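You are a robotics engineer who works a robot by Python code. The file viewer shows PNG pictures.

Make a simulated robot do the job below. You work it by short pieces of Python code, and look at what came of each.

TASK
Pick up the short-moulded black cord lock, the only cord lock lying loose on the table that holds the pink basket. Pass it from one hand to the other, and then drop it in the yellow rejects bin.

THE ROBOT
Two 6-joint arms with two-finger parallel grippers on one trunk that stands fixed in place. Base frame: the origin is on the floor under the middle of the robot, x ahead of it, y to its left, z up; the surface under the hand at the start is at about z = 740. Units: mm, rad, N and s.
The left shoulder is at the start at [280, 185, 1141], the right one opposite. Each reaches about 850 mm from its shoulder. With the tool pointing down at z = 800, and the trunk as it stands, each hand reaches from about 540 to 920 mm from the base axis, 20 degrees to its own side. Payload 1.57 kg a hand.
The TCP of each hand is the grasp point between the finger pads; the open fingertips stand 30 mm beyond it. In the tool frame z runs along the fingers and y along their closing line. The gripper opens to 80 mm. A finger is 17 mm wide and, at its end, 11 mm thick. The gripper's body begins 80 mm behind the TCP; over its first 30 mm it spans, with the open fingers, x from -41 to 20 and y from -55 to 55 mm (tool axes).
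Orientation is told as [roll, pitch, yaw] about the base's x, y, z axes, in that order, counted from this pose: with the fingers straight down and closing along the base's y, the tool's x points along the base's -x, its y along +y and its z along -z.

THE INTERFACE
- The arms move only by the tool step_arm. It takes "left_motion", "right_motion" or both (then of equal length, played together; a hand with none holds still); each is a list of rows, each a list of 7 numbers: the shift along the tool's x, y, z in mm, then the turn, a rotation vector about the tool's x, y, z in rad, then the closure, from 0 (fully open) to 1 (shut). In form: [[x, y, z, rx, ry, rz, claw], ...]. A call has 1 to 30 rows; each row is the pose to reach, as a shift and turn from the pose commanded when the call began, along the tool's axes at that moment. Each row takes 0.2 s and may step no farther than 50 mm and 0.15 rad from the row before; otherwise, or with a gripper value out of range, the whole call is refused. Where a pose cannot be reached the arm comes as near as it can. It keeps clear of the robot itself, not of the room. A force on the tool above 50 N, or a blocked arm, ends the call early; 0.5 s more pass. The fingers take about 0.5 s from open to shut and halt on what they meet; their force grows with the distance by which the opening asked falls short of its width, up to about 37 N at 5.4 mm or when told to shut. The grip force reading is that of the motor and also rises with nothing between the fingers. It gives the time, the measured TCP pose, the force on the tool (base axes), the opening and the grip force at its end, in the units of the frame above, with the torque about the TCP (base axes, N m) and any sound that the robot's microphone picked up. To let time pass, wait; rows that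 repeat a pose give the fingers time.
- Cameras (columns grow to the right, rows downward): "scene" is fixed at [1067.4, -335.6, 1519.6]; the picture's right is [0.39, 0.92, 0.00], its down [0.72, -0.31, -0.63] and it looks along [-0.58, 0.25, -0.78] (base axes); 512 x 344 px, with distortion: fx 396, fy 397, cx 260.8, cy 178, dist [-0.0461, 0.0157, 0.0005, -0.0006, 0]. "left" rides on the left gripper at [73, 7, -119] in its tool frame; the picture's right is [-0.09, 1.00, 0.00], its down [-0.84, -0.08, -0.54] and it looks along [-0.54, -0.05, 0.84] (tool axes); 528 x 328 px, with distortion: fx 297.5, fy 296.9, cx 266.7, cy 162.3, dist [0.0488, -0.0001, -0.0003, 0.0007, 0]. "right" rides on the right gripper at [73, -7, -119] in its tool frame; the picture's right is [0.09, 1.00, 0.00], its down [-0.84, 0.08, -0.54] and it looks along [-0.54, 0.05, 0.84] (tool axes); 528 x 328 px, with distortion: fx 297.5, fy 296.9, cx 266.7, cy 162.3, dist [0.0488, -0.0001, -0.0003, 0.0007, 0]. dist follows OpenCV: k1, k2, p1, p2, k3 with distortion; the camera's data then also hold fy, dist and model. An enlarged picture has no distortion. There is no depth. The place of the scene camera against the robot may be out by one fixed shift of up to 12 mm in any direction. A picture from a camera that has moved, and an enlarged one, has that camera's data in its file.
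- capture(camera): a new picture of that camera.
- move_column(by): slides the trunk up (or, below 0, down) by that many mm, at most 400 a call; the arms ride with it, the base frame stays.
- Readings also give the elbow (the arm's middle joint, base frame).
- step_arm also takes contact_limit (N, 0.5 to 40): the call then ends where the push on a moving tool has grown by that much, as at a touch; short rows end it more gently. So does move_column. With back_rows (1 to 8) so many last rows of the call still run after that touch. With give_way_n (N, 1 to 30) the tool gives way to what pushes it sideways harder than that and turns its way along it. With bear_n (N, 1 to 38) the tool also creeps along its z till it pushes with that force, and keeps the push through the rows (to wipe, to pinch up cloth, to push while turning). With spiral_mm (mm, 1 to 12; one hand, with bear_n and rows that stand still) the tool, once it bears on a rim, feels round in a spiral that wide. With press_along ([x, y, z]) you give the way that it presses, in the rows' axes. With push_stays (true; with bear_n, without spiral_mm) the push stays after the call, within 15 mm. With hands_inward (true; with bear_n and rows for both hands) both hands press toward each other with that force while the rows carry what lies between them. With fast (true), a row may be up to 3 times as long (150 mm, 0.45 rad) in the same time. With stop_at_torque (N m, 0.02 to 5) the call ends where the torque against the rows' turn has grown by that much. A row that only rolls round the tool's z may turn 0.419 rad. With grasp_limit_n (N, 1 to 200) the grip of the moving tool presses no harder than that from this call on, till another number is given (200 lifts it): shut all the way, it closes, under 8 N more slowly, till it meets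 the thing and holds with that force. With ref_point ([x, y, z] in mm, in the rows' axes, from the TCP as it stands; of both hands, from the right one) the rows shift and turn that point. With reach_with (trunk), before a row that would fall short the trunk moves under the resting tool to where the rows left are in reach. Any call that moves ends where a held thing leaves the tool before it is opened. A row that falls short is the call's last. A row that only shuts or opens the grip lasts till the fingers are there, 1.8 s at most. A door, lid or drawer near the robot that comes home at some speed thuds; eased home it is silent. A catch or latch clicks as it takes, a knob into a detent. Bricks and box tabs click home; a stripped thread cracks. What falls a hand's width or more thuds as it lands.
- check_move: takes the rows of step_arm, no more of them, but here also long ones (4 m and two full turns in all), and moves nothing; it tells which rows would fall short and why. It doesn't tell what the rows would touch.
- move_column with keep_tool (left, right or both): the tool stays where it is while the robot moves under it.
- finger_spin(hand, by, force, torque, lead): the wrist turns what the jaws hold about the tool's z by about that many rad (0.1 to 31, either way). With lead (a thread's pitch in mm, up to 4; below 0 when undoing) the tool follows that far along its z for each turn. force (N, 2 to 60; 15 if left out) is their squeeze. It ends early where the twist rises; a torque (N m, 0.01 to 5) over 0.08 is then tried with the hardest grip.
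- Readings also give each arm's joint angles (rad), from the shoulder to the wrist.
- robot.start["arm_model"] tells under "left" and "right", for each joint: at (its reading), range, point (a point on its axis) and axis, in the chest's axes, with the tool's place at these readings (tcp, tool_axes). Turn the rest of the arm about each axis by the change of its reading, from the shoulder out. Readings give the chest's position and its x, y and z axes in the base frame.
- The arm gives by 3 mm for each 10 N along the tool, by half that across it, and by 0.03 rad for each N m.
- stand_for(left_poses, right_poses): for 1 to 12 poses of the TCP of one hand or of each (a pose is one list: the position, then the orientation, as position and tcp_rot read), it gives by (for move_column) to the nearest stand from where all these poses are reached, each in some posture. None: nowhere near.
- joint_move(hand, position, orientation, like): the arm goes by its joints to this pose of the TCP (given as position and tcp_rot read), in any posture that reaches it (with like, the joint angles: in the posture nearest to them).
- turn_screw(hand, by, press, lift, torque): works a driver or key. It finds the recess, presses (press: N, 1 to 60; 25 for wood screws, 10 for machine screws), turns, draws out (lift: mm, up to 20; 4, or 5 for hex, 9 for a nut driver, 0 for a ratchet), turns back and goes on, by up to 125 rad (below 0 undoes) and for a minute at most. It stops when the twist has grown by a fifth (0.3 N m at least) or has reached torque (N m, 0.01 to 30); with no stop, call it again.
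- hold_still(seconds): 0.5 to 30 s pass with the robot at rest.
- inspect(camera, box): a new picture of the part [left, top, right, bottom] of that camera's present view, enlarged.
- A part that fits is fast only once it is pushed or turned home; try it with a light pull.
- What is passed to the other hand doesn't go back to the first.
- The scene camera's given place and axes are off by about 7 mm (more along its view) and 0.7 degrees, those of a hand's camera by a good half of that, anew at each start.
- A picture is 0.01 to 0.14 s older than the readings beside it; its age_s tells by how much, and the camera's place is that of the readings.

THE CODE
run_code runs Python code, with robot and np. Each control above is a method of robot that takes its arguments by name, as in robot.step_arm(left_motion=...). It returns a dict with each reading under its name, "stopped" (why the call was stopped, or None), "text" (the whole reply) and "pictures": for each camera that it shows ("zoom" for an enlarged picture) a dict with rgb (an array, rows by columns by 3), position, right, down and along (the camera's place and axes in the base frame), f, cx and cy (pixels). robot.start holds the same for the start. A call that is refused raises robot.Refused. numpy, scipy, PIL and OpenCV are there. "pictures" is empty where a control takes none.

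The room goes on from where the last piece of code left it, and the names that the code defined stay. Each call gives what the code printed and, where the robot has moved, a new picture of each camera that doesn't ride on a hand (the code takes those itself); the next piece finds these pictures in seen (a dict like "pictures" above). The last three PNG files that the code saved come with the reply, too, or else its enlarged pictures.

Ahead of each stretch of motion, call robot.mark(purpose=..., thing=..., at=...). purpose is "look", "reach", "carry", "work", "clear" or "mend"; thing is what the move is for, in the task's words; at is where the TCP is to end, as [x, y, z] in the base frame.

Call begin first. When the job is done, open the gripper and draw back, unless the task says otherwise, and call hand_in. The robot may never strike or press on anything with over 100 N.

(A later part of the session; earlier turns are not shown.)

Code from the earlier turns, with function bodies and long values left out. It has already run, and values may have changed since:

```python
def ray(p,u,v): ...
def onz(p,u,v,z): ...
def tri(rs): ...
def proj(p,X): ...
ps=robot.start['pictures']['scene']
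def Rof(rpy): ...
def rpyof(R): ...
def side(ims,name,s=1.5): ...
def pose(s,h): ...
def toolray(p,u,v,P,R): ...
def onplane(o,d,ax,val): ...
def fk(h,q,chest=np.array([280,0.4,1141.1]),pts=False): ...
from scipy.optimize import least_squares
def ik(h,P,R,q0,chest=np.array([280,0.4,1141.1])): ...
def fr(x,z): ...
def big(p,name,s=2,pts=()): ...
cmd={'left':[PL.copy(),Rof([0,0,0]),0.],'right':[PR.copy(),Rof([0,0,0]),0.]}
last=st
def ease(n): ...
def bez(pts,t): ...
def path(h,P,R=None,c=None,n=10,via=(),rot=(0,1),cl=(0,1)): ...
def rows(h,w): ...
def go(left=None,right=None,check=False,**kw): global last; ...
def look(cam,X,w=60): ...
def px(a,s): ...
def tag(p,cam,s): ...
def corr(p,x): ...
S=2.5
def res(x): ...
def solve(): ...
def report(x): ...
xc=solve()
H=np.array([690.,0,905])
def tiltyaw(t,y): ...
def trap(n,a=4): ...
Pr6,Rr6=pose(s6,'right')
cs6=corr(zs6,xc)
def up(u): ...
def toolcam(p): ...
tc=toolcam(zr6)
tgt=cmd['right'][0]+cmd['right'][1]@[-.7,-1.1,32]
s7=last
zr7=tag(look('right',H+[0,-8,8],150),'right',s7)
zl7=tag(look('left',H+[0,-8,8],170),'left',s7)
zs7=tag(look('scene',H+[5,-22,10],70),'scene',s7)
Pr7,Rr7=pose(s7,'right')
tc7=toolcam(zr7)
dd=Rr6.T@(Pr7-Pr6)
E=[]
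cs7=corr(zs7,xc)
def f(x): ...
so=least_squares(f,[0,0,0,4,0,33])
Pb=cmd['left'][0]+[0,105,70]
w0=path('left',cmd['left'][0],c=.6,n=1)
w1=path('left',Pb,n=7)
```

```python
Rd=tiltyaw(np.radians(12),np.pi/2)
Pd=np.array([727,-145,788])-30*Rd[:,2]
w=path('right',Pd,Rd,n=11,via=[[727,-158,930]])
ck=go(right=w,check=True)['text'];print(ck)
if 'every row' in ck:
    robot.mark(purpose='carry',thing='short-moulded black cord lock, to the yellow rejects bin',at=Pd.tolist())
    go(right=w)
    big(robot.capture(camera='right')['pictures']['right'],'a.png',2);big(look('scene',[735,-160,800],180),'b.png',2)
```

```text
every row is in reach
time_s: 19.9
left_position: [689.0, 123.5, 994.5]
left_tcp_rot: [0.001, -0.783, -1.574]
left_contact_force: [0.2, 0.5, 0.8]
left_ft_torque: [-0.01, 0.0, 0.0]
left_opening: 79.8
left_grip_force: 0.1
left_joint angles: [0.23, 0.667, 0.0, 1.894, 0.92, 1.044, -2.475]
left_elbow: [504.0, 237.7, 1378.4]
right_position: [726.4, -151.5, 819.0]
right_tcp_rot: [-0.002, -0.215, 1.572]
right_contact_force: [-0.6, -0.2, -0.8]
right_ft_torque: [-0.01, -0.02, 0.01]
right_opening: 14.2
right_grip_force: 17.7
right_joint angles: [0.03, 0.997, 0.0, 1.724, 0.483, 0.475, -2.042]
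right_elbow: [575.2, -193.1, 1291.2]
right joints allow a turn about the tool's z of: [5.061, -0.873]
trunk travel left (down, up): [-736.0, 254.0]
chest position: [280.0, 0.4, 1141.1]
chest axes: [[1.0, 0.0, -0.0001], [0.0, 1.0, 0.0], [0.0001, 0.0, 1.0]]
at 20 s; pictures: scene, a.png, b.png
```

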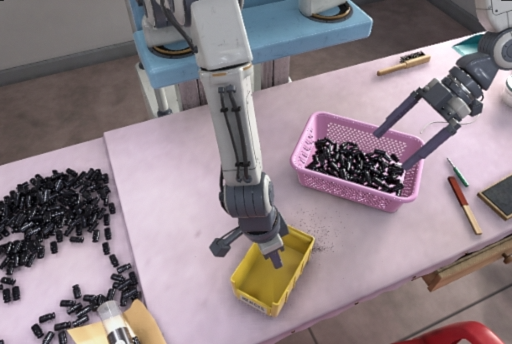

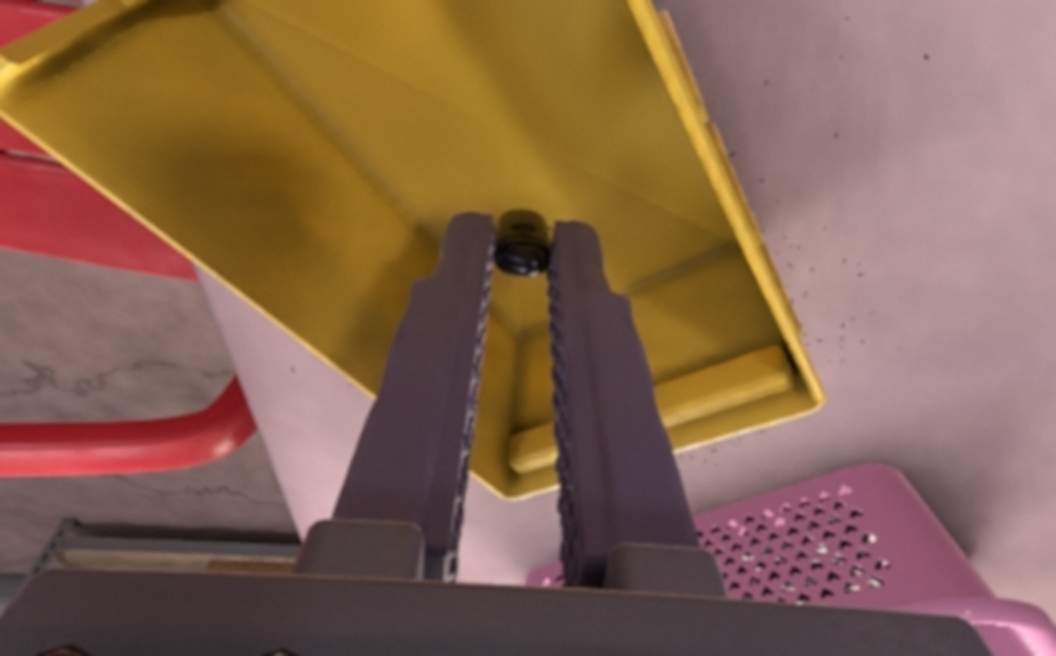

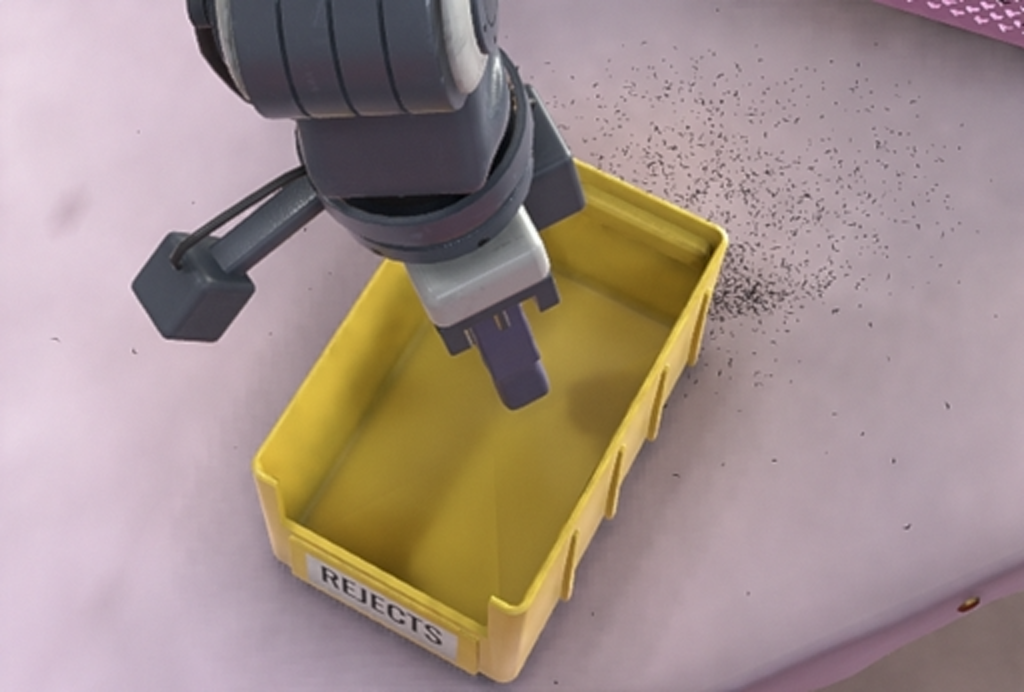

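```python
Pe=np.array([670,-205,985.])
robot.mark(purpose='clear',thing='short-moulded black cord lock, in the yellow rejects bin',at=Pe.tolist())
w0=path('right',cmd['right'][0],c=.55,n=1)
w1=path('right',Pe,n=9,via=[cmd['right'][0]+[0,-12,115]])
for e in w1: e[2]=float(np.interp(e[0][2],[870,965],[.55,0]))
go(right=w0+w1)
big(robot.capture(camera='right')['pictures']['right'],'a.png',2)
big(robot.inspect(camera='scene',box=[200,205,380,325])['pictures']['zoom'],'b.png',2)
pe=robot.capture(camera='scene')['pictures']['scene'];side([ps,pe],'c.png')
```

```text
time_s: 22.6
left_position: [688.9, 123.5, 994.5]
left_tcp_rot: [0.001, -0.783, -1.574]
left_contact_force: [0.6, -1.0, -0.7]
left_ft_torque: [-0.03, -0.03, 0.01]
left_opening: 79.8
left_grip_force: 0.0
left_joint angles: [0.23, 0.667, 0.0, 1.894, 0.92, 1.044, -2.475]
left_elbow: [504.0, 237.7, 1378.4]
right_position: [670.1, -205.6, 985.9]
right_tcp_rot: [-0.003, -0.21, 1.572]
right_contact_force: [0.0, 0.7, -0.1]
right_ft_torque: [-0.01, 0.03, 0.02]
right_opening: 79.8
right_grip_force: 0.1
right_joint angles: [0.169, 0.496, 0.0, 1.981, 0.314, 0.724, -1.984]
right_elbow: [464.7, -216.4, 1412.3]
right joints allow a turn about the tool's z of: [4.887, -1.047]
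trunk travel left (down, up): [-736.0, 254.0]
chest position: [280.0, 0.4, 1141.1]
chest axes: [[1.0, 0.0, -0.0001], [0.0, 1.0, 0.0], [0.0001, 0.0, 1.0]]
at 23 s; pictures: scene, a.png, b.png, c.png
```

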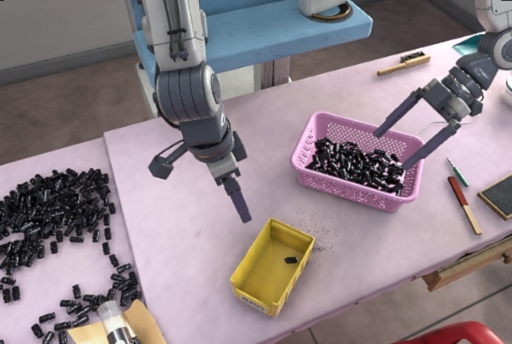

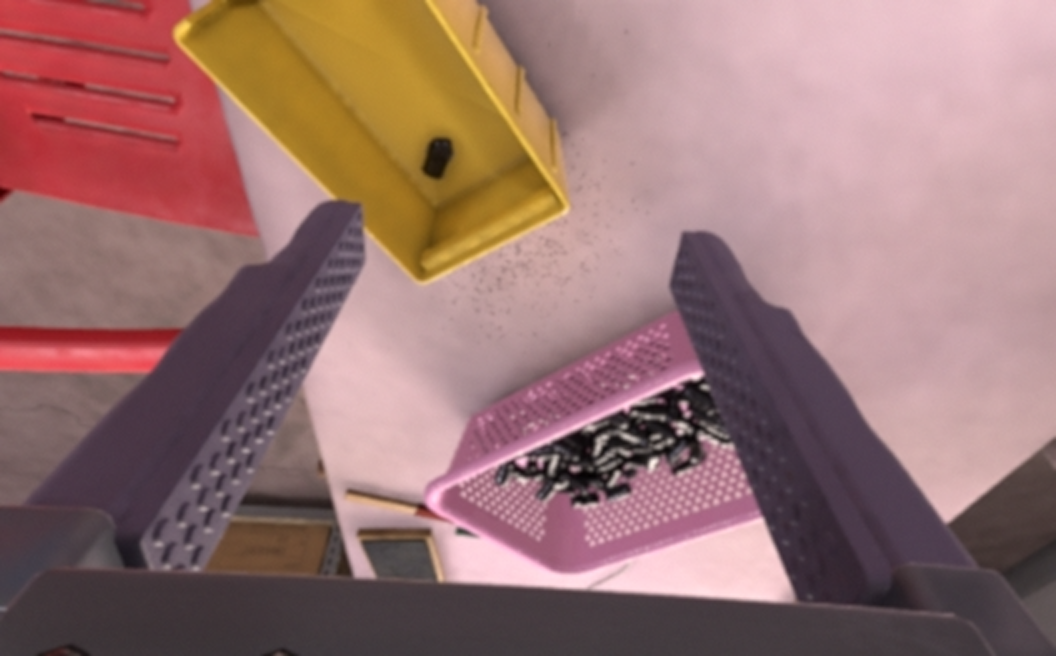

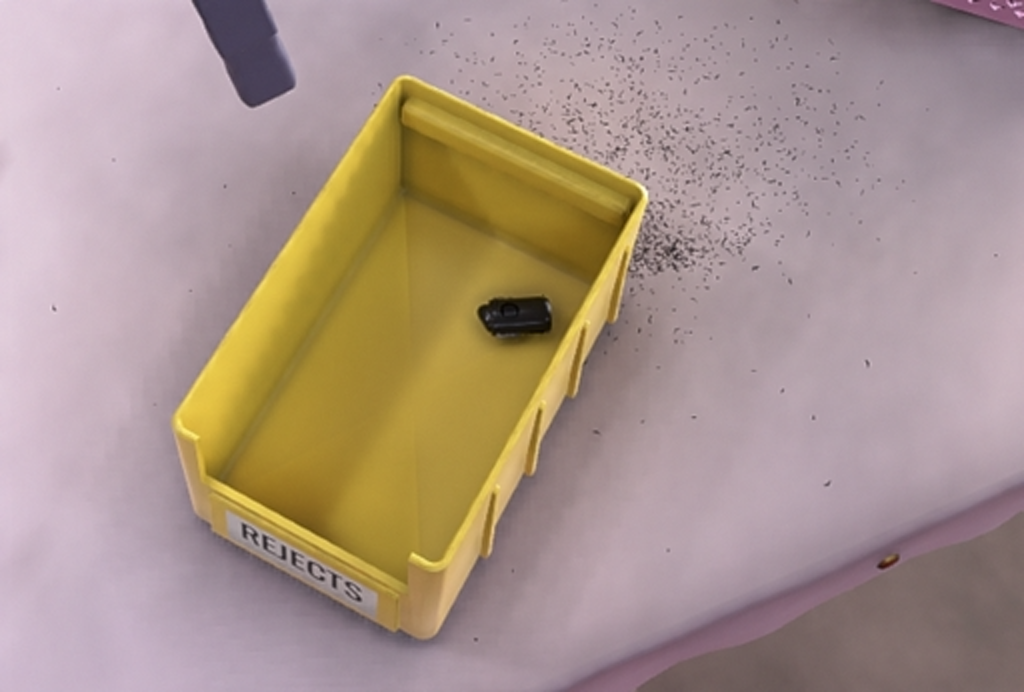

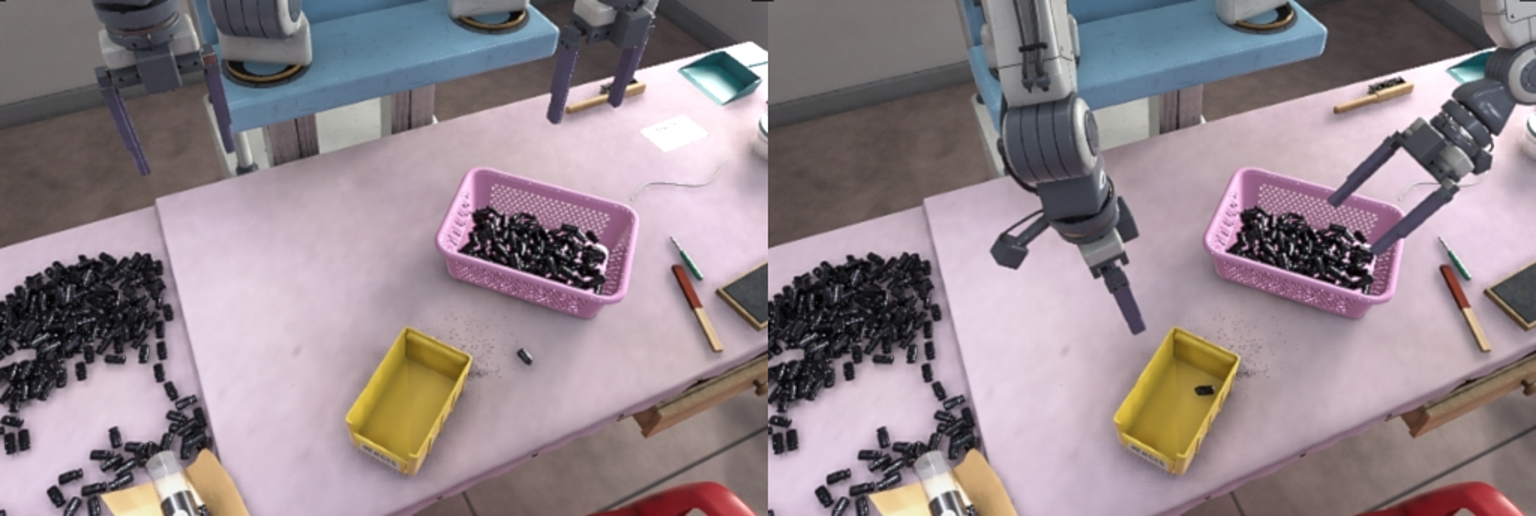

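Request:
hand_in()

```text
Handed in.
```

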